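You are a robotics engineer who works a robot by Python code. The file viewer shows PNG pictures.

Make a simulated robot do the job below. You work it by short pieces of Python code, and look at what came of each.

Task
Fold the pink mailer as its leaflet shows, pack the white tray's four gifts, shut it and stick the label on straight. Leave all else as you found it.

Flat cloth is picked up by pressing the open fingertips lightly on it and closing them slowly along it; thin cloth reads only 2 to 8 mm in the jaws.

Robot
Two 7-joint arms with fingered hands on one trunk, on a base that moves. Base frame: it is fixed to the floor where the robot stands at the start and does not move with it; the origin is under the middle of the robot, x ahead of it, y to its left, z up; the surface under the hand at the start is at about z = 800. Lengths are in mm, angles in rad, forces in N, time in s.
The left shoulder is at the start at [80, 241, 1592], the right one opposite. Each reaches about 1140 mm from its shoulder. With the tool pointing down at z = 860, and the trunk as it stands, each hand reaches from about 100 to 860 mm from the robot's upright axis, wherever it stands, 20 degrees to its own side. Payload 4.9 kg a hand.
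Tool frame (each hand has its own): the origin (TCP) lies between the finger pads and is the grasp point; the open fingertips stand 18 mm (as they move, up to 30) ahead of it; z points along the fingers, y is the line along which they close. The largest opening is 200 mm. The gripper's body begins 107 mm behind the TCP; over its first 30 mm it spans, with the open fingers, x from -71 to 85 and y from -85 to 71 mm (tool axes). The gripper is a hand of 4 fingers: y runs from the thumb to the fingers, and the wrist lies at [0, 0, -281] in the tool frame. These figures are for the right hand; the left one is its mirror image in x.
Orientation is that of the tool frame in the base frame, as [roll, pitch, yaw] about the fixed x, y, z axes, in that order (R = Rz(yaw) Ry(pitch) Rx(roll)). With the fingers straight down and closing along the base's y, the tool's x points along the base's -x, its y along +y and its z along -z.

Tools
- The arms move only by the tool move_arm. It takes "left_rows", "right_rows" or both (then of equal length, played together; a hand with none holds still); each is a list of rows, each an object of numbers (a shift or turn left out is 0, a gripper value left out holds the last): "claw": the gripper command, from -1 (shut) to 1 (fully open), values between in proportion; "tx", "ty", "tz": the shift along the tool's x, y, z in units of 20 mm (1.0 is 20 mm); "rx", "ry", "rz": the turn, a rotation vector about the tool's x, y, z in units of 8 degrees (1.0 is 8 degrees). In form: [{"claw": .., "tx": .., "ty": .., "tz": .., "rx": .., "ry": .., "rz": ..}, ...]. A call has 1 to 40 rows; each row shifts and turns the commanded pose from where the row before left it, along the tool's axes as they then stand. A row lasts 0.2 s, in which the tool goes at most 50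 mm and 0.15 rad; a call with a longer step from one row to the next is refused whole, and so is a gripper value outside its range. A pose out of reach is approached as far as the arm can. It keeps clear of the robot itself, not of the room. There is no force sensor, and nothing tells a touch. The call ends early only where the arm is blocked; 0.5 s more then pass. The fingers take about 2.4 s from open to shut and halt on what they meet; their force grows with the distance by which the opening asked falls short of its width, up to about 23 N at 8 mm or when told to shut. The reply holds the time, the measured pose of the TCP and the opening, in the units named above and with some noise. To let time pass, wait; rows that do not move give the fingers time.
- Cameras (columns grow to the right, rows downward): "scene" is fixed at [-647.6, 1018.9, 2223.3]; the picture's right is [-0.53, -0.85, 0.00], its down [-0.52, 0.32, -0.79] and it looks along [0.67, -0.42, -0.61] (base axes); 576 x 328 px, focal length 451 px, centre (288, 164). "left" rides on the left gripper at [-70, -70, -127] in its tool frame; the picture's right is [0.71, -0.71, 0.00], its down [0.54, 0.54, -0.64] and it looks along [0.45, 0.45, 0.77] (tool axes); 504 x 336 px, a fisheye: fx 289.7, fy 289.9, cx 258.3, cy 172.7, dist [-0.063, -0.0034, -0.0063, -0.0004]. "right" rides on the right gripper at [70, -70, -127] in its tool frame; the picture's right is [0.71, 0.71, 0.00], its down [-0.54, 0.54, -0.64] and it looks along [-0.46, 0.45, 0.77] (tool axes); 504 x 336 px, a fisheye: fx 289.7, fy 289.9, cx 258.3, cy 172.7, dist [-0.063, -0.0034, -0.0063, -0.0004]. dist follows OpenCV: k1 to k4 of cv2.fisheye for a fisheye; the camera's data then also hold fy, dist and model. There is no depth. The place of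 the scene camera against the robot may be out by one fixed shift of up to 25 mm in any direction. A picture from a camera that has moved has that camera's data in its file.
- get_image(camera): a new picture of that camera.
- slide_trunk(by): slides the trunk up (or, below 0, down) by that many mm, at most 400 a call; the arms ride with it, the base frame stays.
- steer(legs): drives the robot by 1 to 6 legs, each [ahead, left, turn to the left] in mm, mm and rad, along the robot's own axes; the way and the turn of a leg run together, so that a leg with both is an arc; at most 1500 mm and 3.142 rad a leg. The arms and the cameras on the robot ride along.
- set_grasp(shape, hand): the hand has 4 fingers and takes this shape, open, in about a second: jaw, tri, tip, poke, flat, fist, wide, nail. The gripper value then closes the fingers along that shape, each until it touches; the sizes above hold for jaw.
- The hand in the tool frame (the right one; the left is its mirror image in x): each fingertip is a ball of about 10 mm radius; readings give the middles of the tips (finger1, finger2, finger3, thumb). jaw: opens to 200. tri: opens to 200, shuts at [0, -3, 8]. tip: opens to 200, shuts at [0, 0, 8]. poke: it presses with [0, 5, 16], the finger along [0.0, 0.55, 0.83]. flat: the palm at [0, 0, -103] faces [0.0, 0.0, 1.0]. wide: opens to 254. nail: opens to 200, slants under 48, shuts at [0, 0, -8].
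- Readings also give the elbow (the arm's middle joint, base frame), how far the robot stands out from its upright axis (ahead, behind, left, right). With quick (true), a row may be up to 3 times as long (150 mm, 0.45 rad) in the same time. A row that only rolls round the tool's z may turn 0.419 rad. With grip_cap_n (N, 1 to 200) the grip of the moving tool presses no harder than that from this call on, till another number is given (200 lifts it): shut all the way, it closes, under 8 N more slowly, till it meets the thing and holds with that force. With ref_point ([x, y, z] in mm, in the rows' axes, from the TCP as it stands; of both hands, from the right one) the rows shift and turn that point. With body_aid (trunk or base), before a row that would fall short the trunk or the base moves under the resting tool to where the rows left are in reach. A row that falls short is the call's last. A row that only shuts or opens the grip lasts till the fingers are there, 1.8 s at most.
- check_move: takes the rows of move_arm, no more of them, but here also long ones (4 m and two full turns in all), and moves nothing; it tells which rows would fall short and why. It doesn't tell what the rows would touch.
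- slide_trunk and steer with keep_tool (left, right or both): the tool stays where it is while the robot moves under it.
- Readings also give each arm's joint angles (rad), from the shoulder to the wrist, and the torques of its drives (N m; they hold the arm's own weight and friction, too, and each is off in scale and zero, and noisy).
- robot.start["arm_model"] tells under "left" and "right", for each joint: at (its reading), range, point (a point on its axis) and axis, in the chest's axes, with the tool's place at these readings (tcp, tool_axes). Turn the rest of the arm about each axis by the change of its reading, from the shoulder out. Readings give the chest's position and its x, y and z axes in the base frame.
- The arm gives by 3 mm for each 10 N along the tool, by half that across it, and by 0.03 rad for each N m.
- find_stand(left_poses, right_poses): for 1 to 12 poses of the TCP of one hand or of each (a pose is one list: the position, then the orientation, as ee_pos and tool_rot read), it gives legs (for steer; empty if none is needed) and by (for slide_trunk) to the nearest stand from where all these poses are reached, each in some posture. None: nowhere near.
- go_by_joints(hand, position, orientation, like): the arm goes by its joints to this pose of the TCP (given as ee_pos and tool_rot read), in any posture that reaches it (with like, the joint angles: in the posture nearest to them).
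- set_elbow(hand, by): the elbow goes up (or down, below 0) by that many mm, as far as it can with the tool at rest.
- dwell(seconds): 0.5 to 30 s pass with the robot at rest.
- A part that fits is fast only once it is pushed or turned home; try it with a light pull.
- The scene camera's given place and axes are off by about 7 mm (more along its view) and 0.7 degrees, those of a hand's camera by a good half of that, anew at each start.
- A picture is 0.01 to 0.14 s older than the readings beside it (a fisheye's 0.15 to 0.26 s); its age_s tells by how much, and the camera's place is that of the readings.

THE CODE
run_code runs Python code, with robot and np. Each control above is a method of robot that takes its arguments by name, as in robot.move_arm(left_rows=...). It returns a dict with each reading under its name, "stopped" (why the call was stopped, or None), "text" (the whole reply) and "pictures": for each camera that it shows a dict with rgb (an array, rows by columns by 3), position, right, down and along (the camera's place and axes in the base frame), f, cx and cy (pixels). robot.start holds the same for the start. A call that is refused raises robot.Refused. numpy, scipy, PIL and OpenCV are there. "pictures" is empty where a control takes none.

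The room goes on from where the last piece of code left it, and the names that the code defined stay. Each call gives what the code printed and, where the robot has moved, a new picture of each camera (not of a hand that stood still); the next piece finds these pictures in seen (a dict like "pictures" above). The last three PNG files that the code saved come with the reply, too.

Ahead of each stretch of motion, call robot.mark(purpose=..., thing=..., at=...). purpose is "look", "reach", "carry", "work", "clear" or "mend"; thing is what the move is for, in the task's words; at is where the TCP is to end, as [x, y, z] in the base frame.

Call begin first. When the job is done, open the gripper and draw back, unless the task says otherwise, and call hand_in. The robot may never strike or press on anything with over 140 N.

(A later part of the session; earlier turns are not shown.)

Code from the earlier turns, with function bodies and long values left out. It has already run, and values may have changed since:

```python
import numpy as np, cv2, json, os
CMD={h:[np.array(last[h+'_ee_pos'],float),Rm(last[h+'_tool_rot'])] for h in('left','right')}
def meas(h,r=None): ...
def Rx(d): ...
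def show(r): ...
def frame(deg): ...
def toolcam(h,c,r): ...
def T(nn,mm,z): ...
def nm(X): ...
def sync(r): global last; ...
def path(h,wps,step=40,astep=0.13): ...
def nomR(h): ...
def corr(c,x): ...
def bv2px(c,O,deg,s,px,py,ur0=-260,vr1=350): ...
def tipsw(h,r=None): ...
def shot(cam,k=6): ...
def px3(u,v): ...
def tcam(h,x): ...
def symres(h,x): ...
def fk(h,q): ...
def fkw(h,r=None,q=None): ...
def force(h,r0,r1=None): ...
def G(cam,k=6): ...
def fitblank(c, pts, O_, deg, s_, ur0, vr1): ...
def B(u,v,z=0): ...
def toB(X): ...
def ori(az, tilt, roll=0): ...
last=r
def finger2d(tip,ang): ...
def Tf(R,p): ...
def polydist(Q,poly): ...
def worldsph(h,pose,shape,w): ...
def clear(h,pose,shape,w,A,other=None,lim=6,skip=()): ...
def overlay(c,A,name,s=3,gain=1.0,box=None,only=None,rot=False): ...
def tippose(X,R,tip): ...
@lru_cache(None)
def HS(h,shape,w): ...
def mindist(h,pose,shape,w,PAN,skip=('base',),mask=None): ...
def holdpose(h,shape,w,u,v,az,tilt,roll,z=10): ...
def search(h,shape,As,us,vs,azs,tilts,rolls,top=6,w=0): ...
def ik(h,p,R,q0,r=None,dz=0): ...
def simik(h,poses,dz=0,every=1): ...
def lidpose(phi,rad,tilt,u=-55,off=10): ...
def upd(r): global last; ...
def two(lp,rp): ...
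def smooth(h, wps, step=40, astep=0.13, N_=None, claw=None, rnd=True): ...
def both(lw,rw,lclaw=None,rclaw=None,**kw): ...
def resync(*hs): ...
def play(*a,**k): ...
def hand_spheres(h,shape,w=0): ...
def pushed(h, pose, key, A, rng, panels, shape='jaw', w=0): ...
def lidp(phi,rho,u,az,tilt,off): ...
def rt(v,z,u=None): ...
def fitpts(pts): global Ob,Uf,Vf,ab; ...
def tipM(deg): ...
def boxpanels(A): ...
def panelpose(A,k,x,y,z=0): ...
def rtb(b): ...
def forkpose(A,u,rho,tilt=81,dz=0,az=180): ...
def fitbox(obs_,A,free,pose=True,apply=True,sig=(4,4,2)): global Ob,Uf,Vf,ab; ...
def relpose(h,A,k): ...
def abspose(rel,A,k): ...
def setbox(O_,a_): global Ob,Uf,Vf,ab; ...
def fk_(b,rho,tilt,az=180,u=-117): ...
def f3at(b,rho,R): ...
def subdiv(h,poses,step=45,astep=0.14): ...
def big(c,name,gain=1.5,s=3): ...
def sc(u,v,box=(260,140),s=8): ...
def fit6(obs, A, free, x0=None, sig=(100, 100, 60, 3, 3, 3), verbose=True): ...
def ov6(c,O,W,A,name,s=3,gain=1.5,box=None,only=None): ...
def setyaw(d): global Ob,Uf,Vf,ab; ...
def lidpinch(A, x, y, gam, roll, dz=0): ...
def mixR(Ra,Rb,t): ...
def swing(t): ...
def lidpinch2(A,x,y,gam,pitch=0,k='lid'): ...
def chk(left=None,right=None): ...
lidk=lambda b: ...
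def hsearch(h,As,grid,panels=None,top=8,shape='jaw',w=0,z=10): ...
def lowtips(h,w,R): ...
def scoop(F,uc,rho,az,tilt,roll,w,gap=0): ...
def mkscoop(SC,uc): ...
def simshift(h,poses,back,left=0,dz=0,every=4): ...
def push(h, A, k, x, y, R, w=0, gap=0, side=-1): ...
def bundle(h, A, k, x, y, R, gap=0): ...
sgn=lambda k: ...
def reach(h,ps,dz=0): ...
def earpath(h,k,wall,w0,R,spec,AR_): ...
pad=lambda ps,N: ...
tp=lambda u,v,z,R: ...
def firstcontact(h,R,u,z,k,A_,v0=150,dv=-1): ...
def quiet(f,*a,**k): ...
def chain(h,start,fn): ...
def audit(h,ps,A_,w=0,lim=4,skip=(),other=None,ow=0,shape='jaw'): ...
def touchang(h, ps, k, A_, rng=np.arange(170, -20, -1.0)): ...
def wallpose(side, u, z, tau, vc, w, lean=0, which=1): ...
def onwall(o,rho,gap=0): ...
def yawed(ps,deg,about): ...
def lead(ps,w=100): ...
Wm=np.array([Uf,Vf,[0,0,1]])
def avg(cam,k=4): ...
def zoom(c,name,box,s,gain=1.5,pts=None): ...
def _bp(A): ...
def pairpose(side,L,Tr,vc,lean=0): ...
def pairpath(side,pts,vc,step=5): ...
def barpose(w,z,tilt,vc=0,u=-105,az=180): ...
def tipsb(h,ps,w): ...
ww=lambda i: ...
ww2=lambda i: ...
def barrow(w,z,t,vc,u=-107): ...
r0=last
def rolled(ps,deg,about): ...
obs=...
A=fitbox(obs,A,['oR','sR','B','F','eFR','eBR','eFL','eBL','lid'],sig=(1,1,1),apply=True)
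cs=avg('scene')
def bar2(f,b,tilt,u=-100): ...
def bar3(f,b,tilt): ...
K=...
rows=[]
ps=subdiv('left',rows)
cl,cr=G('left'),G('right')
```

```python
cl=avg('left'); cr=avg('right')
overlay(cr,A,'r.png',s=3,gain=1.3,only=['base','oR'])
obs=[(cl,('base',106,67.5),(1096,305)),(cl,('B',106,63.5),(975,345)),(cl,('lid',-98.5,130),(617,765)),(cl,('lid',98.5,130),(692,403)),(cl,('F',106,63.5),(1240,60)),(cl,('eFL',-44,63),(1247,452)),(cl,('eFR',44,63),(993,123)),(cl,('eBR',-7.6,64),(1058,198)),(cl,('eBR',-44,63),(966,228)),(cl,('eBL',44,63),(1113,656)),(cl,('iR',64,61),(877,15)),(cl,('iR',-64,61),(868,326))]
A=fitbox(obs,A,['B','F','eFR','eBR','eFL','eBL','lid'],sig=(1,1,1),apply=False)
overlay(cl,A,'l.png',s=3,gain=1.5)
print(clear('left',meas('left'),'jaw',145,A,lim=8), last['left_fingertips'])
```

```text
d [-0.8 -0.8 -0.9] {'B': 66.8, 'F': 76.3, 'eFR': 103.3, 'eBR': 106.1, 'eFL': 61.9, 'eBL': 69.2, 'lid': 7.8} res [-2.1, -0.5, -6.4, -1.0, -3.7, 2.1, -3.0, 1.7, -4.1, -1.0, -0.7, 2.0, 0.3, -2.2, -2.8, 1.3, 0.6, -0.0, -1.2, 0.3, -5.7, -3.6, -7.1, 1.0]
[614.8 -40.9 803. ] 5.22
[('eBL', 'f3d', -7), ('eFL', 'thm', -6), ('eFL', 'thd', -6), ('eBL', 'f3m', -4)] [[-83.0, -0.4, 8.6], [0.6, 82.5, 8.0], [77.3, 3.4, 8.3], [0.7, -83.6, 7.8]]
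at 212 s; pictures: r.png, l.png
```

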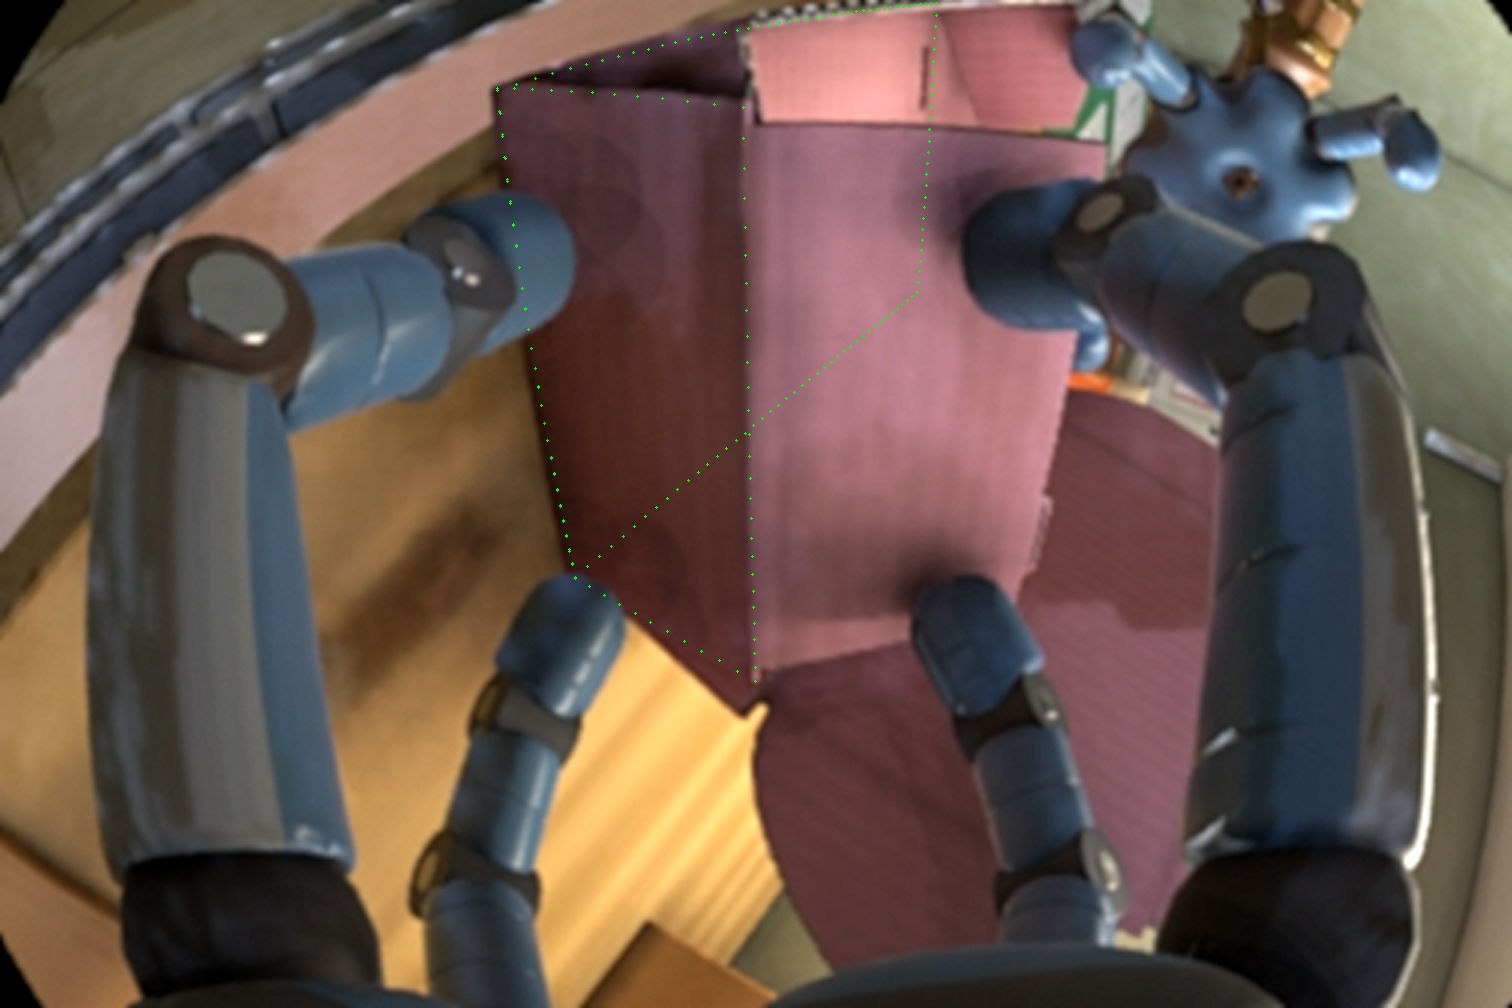

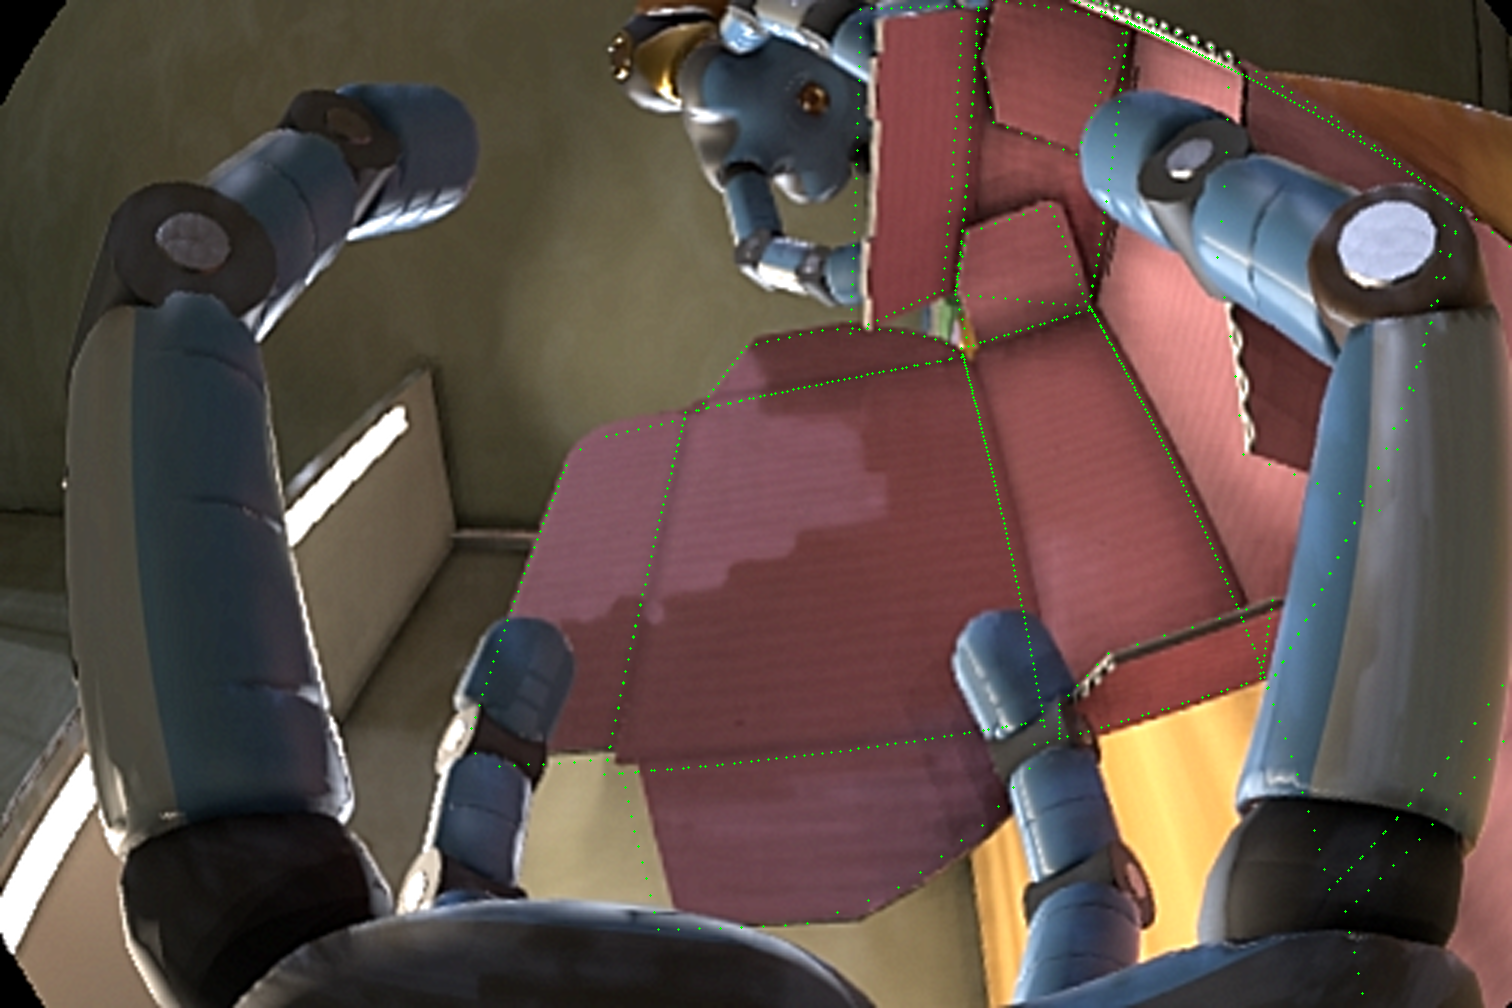

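```python
K=[((-100,-55.5,72.5),(-100,55.5,72),91),((-100,-54,72),(-100,52,71.5),89.5),((-100,-52.5,71.5),(-100,48.5,71),88),((-100,-51,71),(-100,45,70),86),((-100,-49,70.5),(-100,42,69),84),((-100,-47,70),(-100,39,68),82),((-100,-45,69.5),(-100,36,67.5),80.5)]
rows=[bar3(f,b,t) for f,b,t in K]; print([round((q[2]+1)*100) for q in rows])
ps=subdiv('left',rows)
robot.mark(purpose='work',thing='front and back walls of the pink mailer, held upright by the left ears',at=ps[-1][0].round().tolist())
r=play(left=ps)
print(toB(tipsw('left')).round(1), Wm@force('left',r0)); print(toB(tipsw('right')).round(1))
cl,cr=G('left'),G('right')
overlay(cl,{**A,'eBL':70,'B':86,'F':86,'lid':-5},'l.png',s=3,gain=1.5,only=['base','oR','F','B','eBL','eFL'])
overlay(cr,{**A,'eBL':70,'B':86,'F':86,'lid':-5},'r.png',s=3,gain=1.5,only=['base','oR','F','B'])
```

```text
[137, 130, 123, 116, 109, 102, 95]
  >> left joints allow a turn about the tool's z of: [2.094, -4.363]
left [591.4 222.7 917.5] err [-0.3  2.7  4.6] [ 0.8 -0.5  0.1] w 89.7 jaw q [ 1.15  0.74 -1.68  1.32  2.2  -1.37 -1.  ]
right [616.3   3.2 875. ] err [-0.2  2.4 -0.5] [0.1 0.  0.3] w 99.8 jaw q [-0.96 -0.11  1.07  1.83  1.08 -1.61 -0.57]
t 214.2 stopped None
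[[ -88.8  -42.1  151.7]
 [ -89.2   36.6  151.6]
 [-102.1   32.9   81.9]
 [-103.2  -42.9   76.3]] [-9.36391132 -1.64838245 23.        ]
[[ 85.8 -41.1 102.4]
 [ 87.   44.8 103. ]
 [133.4  43.3  32.8]
 [134.3 -41.8  32.2]]
at 216 s; pictures: scene, left, l.png, r.png
```

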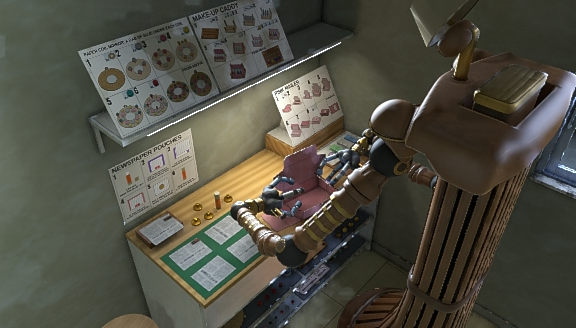

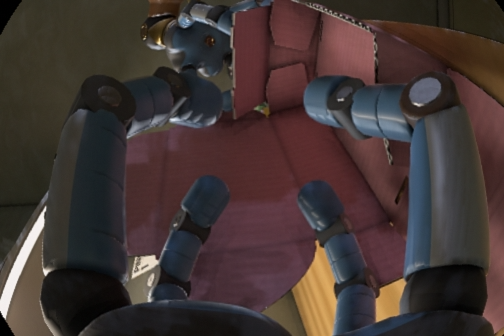

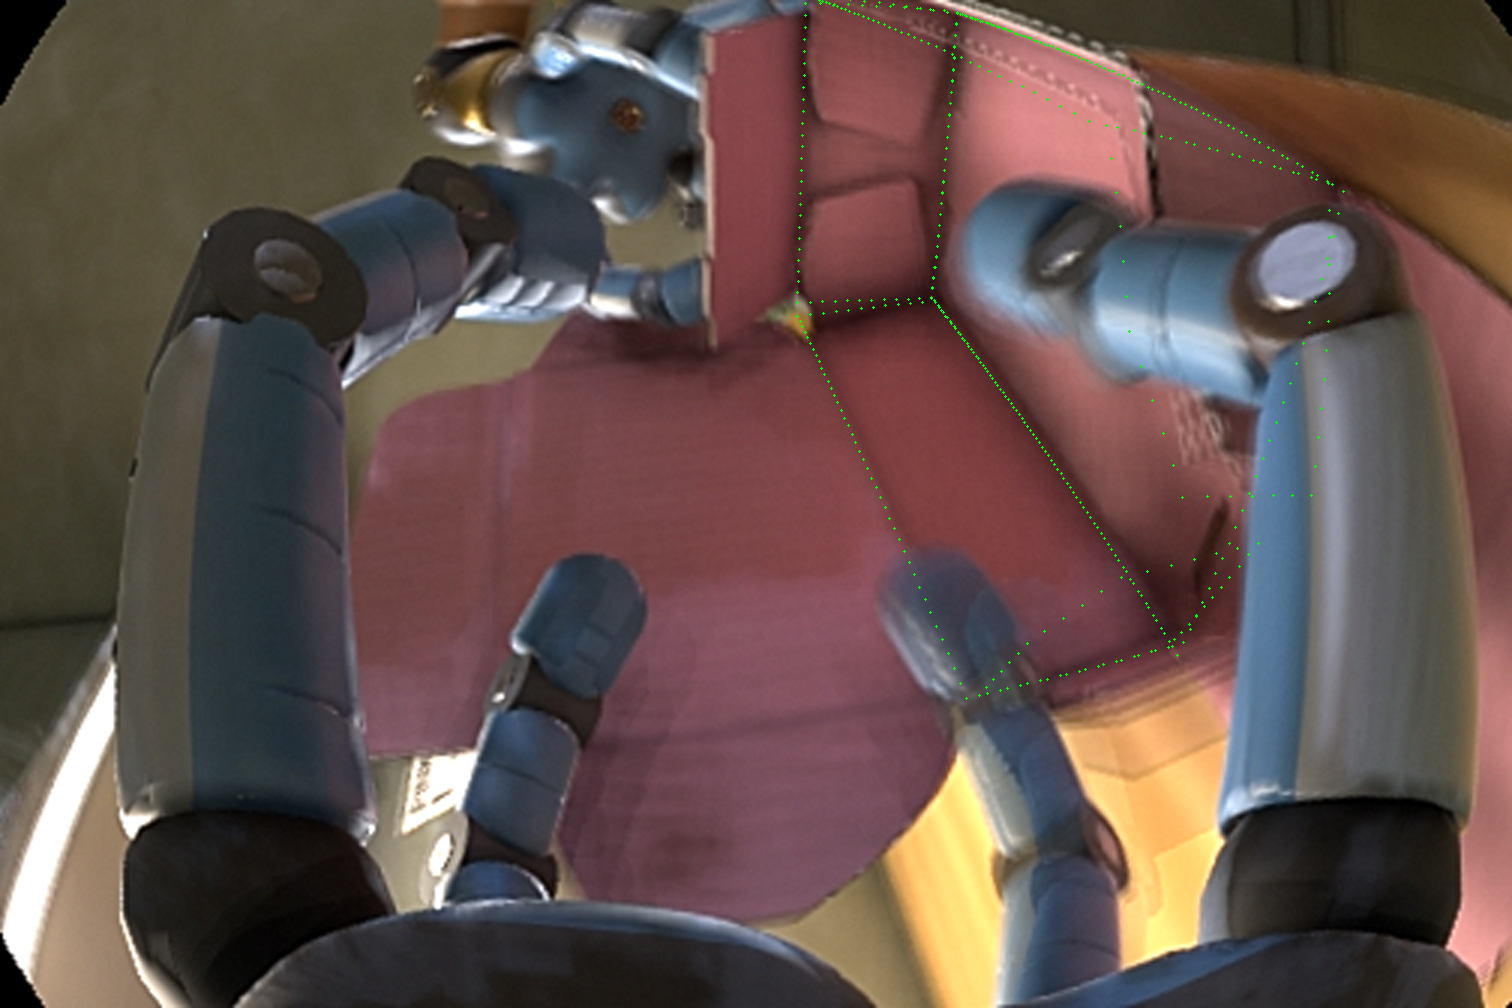

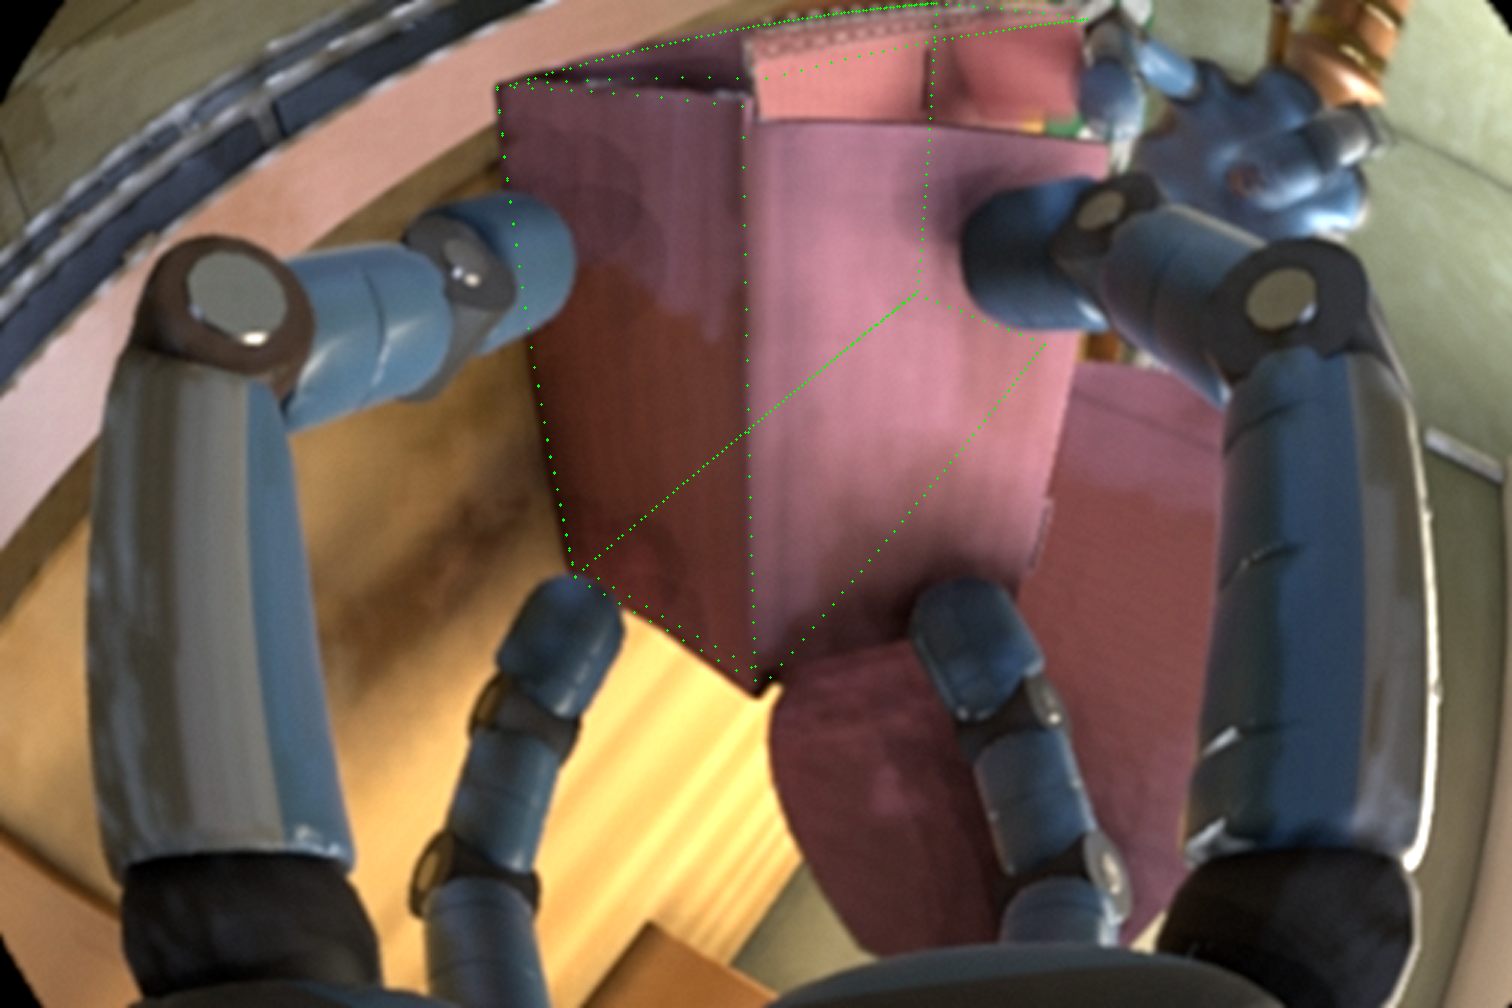

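```python
cl=avg('left'); cr=avg('right'); cs=avg('scene')
overlay(cl,{**A,'eBL':20,'B':80,'F':74,'lid':0},'l.png',s=3,gain=1.5,only=['base','F','B'])
overlay(cr,{**A,'eBL':20,'B':80,'F':74,'lid':0},'r.png',s=3,gain=1.5,only=['base','F','B'])
zoom(cs,'s.png',(240,130,350,240),10,1.3)
```

```text
at 216 s; pictures: l.png, r.png, s.png
```

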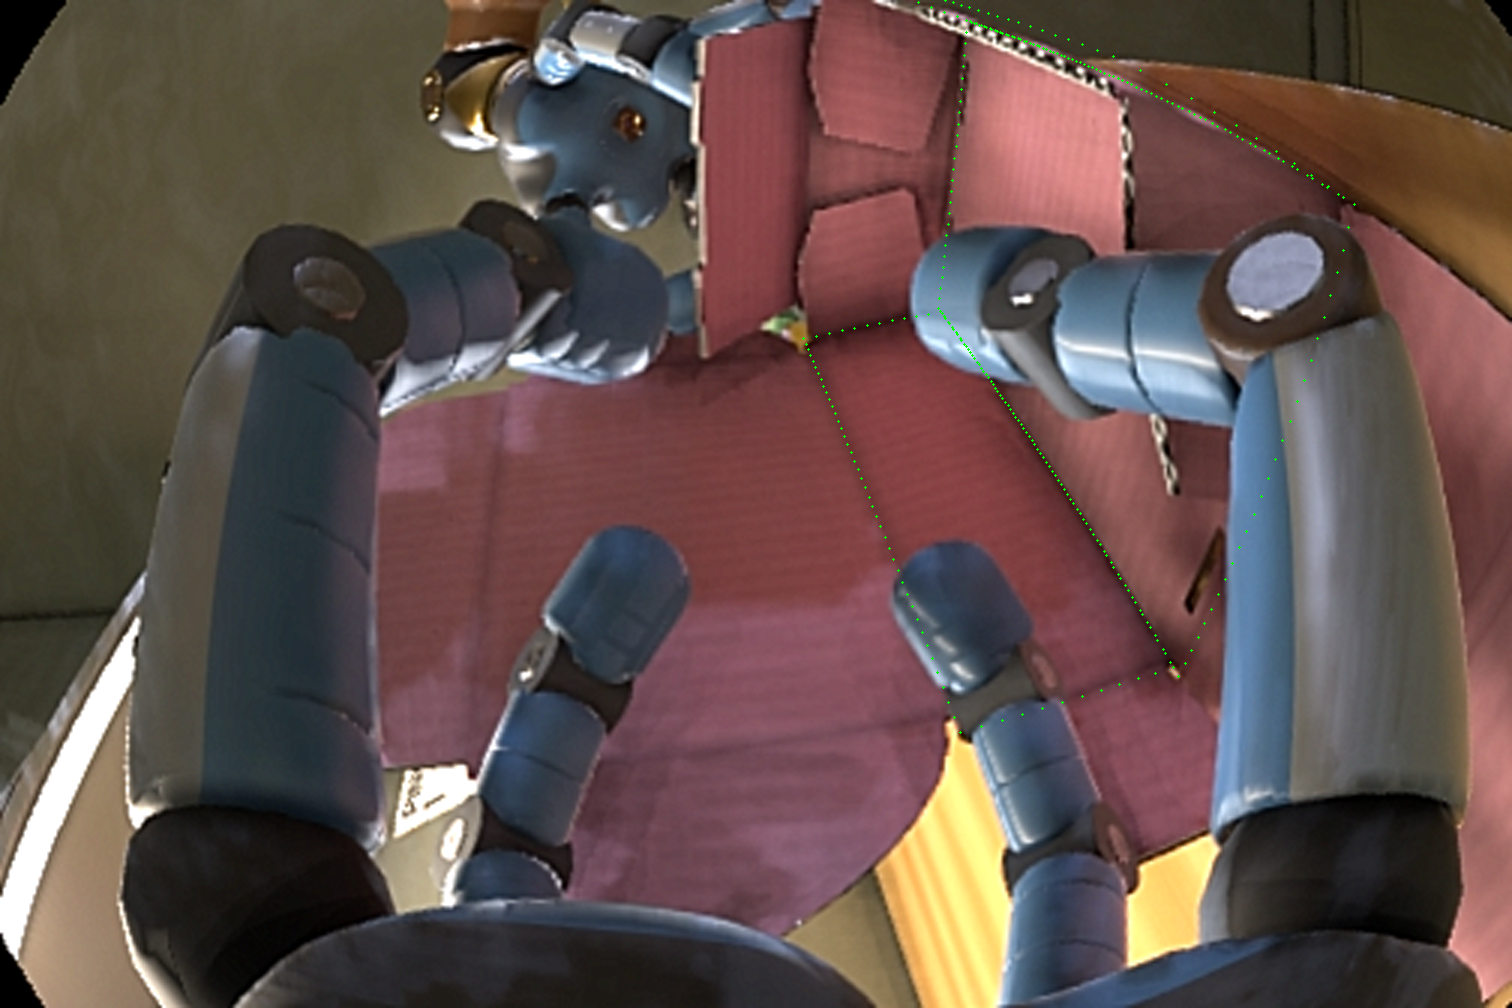

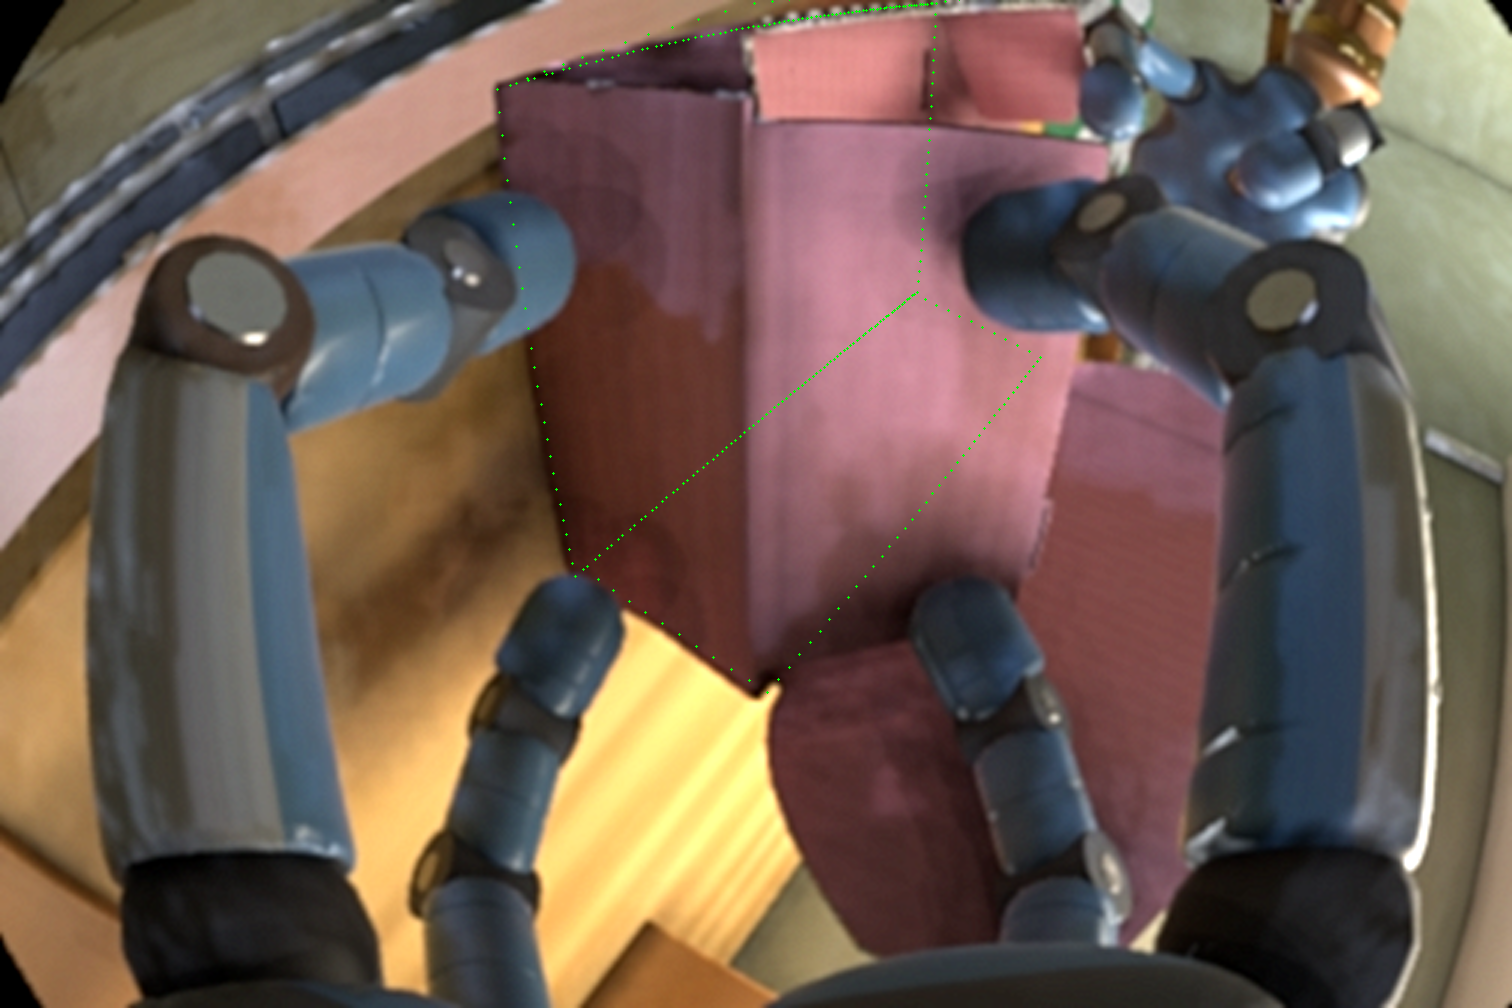

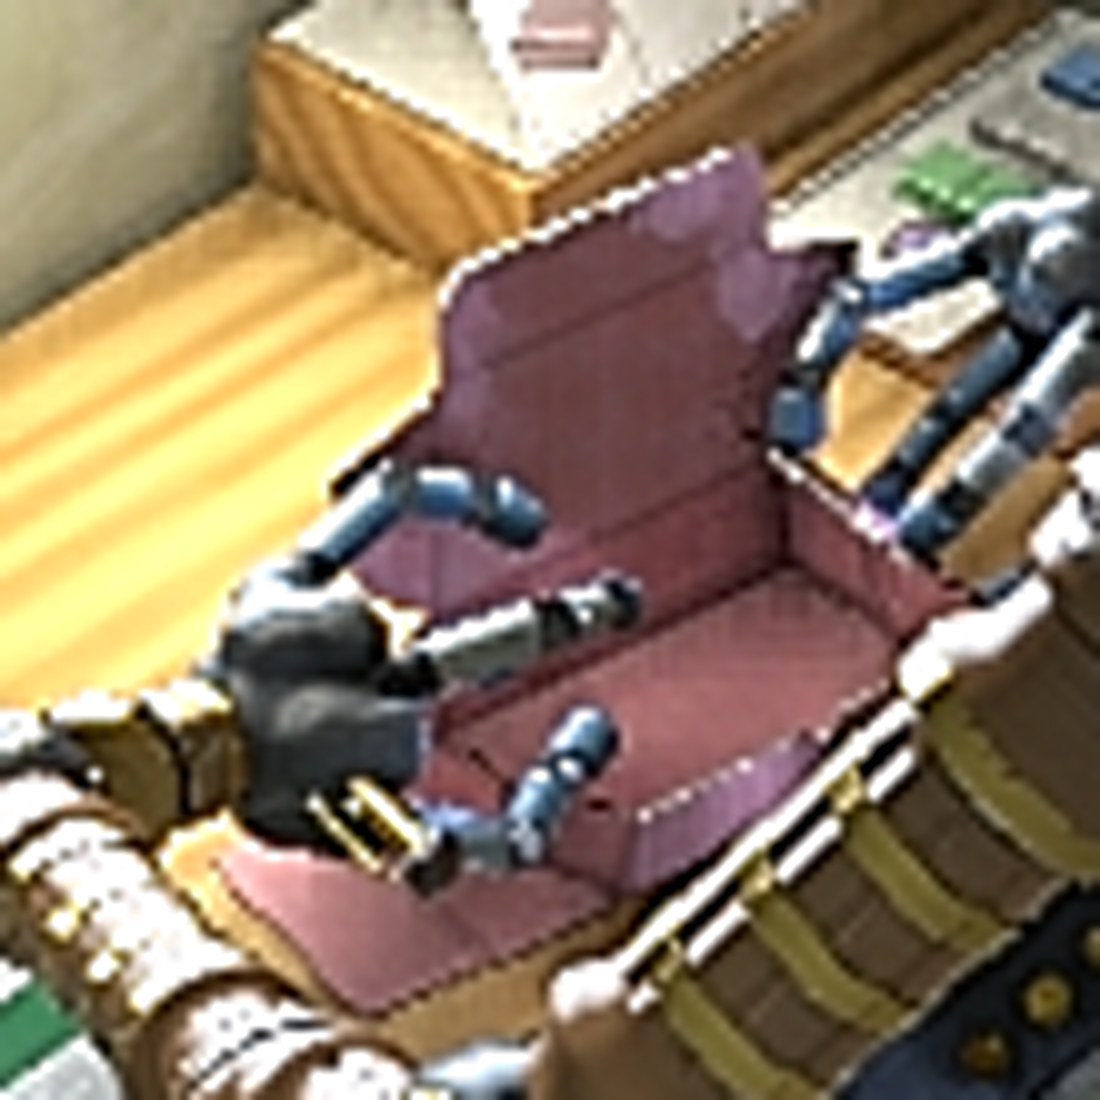

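```python
r=robot.dwell(seconds=0.5); upd(r); show(r)
print(toB(tipsw('left')).round(1), Wm@force('left',r0), r['left_fingertips']); print(toB(tipsw('right')).round(1), r['right_fingertips'])
cl=avg('left'); cr=avg('right')
obs=[(cl,('base',-106,67.5),(1172,667)),(cl,('base',-102.4,49),(1190,609)),(cl,('base',-102.4,21.5),(1222,531)),(cl,('B',106,63.5),(808,343)),(cl,('lid',-98.5,130),(472,780)),(cl,('lid',98.5,130),(508,390)),(cl,('F',106,63.5),(1123,97)),(cl,('eFL',-44,63),(1173,492)),(cl,('eFR',44,63),(825,136)),(cl,('eFR',7.6,64),(922,150)),(cl,('eBR',-7.6,64),(911,189)),(cl,('eBR',-44,63),(812,210)),(cl,('iR',64,61),(700,40)),(cl,('iR',-64,61),(704,356)),
(cr,('oR',68,62.5),(752,98)),(cr,('oR',68,0),(497,88)),(cr,('B',106,63.5),(757,697)),(cr,('iR',64,61),(1109,145)),(cr,('F',-106,63.5),(748,38)),(cr,('F',106,63.5),(1078,6))]
A=fitbox(obs,{**A,'eBL':10},['B','F','eFR','eBR','eFL','lid','oR','sR'],sig=(1,1,1),apply=False)
overlay(cl,A,'l.png',s=3,gain=1.8)
zoom(cl,'z.png',(290,170,440,320),8,2.4)
print(clear('left',meas('left'),'jaw',90,A,lim=8))
```

```text
left [593.7 221.3 914.3] err [2.  1.3 1.4] [ 0.3  0.1 -0.3] w 90.6 jaw q [ 1.14  0.74 -1.68  1.3   2.21 -1.38 -1.  ]
right [618.2   1.8 873.1] err [ 1.7  1.  -2.4] [ 0.2 -0.1  0.1] w 99.9 jaw q [-0.96 -0.12  1.06  1.83  1.08 -1.6  -0.57]
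t 216.4 stopped None
[[ -89.2  -38.6  148.6]
 [ -89.3   37.6  146.8]
 [-101.6   38.7   67.8]
 [-102.2  -37.7   76.6]] [-3.94372149  3.32972383  8.9       ] [[-53.8, 0.0, 6.9], [0.0, 53.9, 6.3], [58.7, -0.3, 7.7], [-0.2, -49.8, 6.3]]
[[ 88.4 -39.4 100.6]
 [ 88.7  46.6 101.2]
 [135.1  45.1  31. ]
 [135.7 -40.1  30.2]] [[59.8, -0.5, 7.8], [-0.5, 60.8, 7.9], [-59.2, 0.4, 8.3], [0.1, -60.7, 7.5]]
d [ 0.4  0.3 -0.6] {'B': 75.6, 'F': 79.6, 'eFR': 89.6, 'eBR': 94.2, 'eFL': 60.9, 'lid': 11.6, 'oR': 87.5, 'sR': 36.9} res [-0.4, -0.7, -0.7, 0.0, 0.1, -0.1, -1.7, 0.8, -0.7, 0.5, 1.3, -0.3, -2.6, -0.2, -0.2, 0.9, 2.3, 0.1, -3.4, 2.1, -2.3, -0.3, 3.8, 0.1, 0.0, -2.9, -0.7, 2.3, -1.9, 0.7, 0.0, -1.1, 1.3, 1.5, 1.1, -2.3, 2.4, -0.8, 3.0, -0.5]
[614.8 -40.9 803. ] 5.22
[('eFL', 'thm', -7), ('eFL', 'thd', -5), ('eBL', 'f3p', 6)]
at 217 s; pictures: scene, left, l.png, z.png
```

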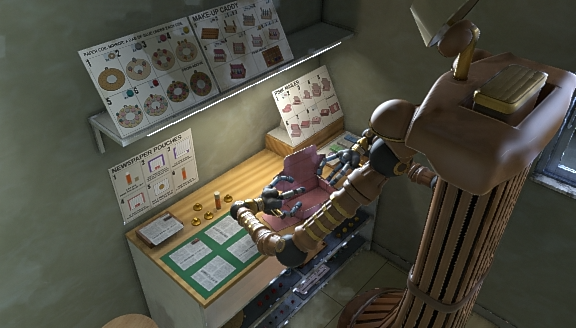

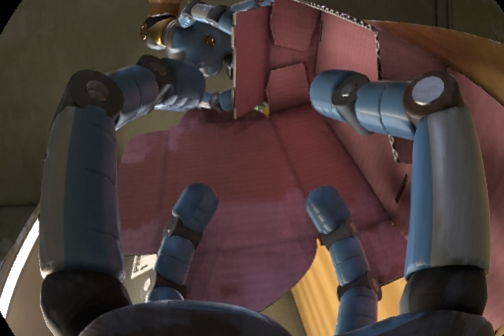

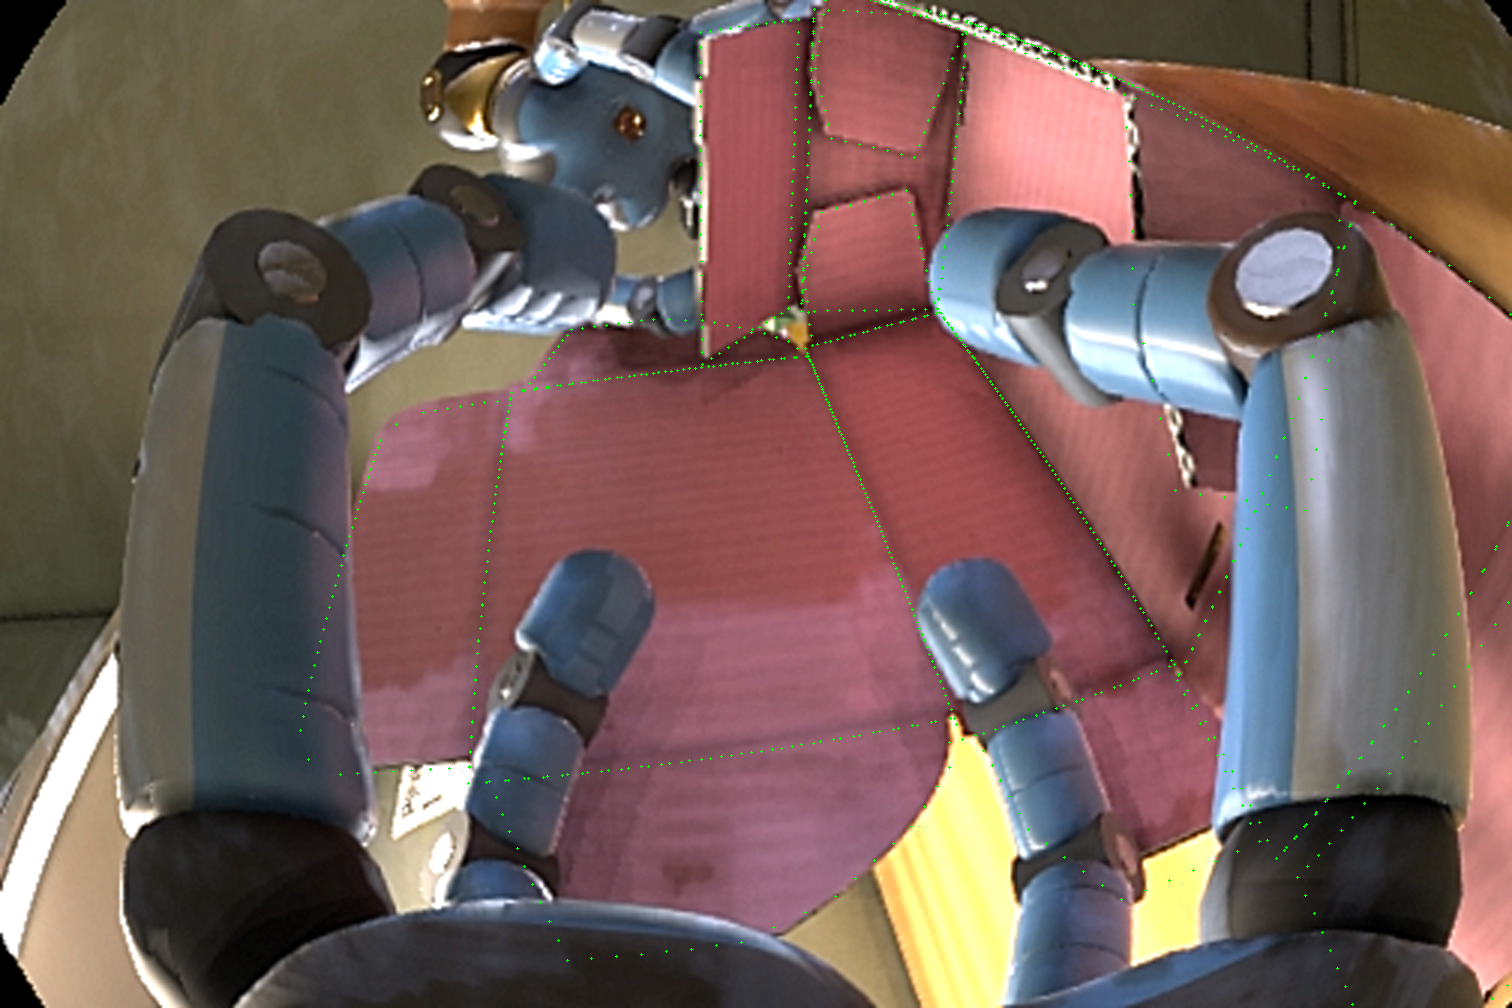

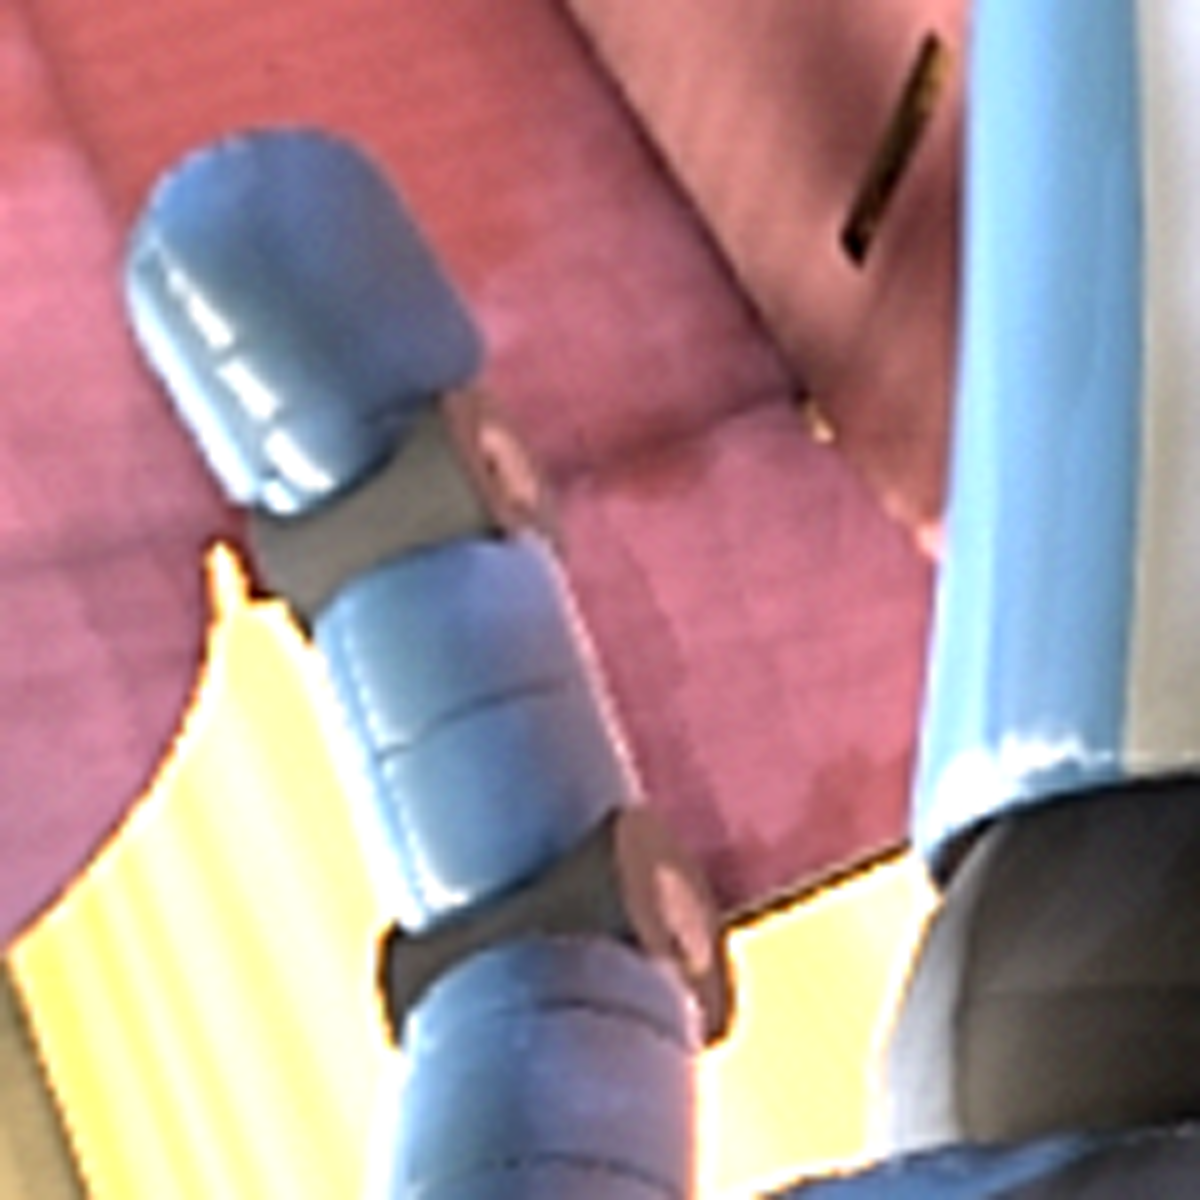

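```python
print(lead(CMD['right']))
K=[((80,99),(131,32)),((72,94),(128,32)),((67,87),(126,32)),((64,80),(125,32)),((62,73),(124.5,31)),((61.5,66),(124,30))]
rows=[pairpose(1,L,Tr,1) for L,Tr in K]; print([round((q[2]+1)*100,1) for q in rows])
rows=[rows[0][:2],rows[1][:2],rows[2],rows[3],rows[4],rows[5]]
for q,w in zip(rows,(100,100,94,90,86,82)): print(clear('right',q[:2],'jaw',w,A,other=('left',CMD['left'],'jaw',95),lim=8,skip=('iR','sR','oR')))
ps=subdiv('right',rows,astep=0.1)
robot.mark(purpose='work',thing='right side wall of the pink mailer',at=ps[-1][0].round().tolist())
r=play(right=ps)
print(toB(tipsw('right')).round(1)); print(toB(tipsw('left')).round(1))
cl,cr=G('left'),G('right')
overlay(cr,A,'r.png',s=3,gain=1.3,only=['base','oR','F','B'])
overlay(cl,A,'l.png',s=3,gain=1.8,only=['base','oR','F','B'])
```

```text
[[ 88.7 -40.8 103.2]
 [ 89.6  44.  103.2]
 [136.9  43.5  32.8]
 [136.  -41.3  32.8]]
[np.float64(99.1), np.float64(98.2), np.float64(94.1), np.float64(89.8), np.float64(86.5), np.float64(82.0)]
[]
[]
[('eFR', 'thtip', 7)]
[('eFR', 'thtip', 6)]
[('eFR', 'thtip', 6)]
[('eFR', 'thtip', 5)]
  >> right joints allow a turn about the tool's z of: [3.316, -2.443]
left [593.5 221.6 914.5] err [1.8 1.6 1.6] [ 0.4  0.4 -0.4] w 92.4 jaw q [ 1.14  0.74 -1.68  1.3   2.21 -1.38 -1.  ]
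right [614.4  25.6 858.7] err [0.2 2.3 0.8] [ 0.5 -0.1 -0.1] w 82.0 jaw q [-1.06  0.01  0.99  1.94  0.52 -1.78 -0.41]
t 218.2 stopped None
[[ 54.4 -38.   68.2]
 [ 55.5  39.5  67. ]
 [121.6  38.2  29.2]
 [121.3 -34.6  31.2]]
[[ -88.   -40.4  149.7]
 [ -87.7   39.2  147.4]
 [-101.1   39.8   66.6]
 [-102.5  -38.1   74.6]]
at 218 s; pictures: scene, right, r.png, l.png
```

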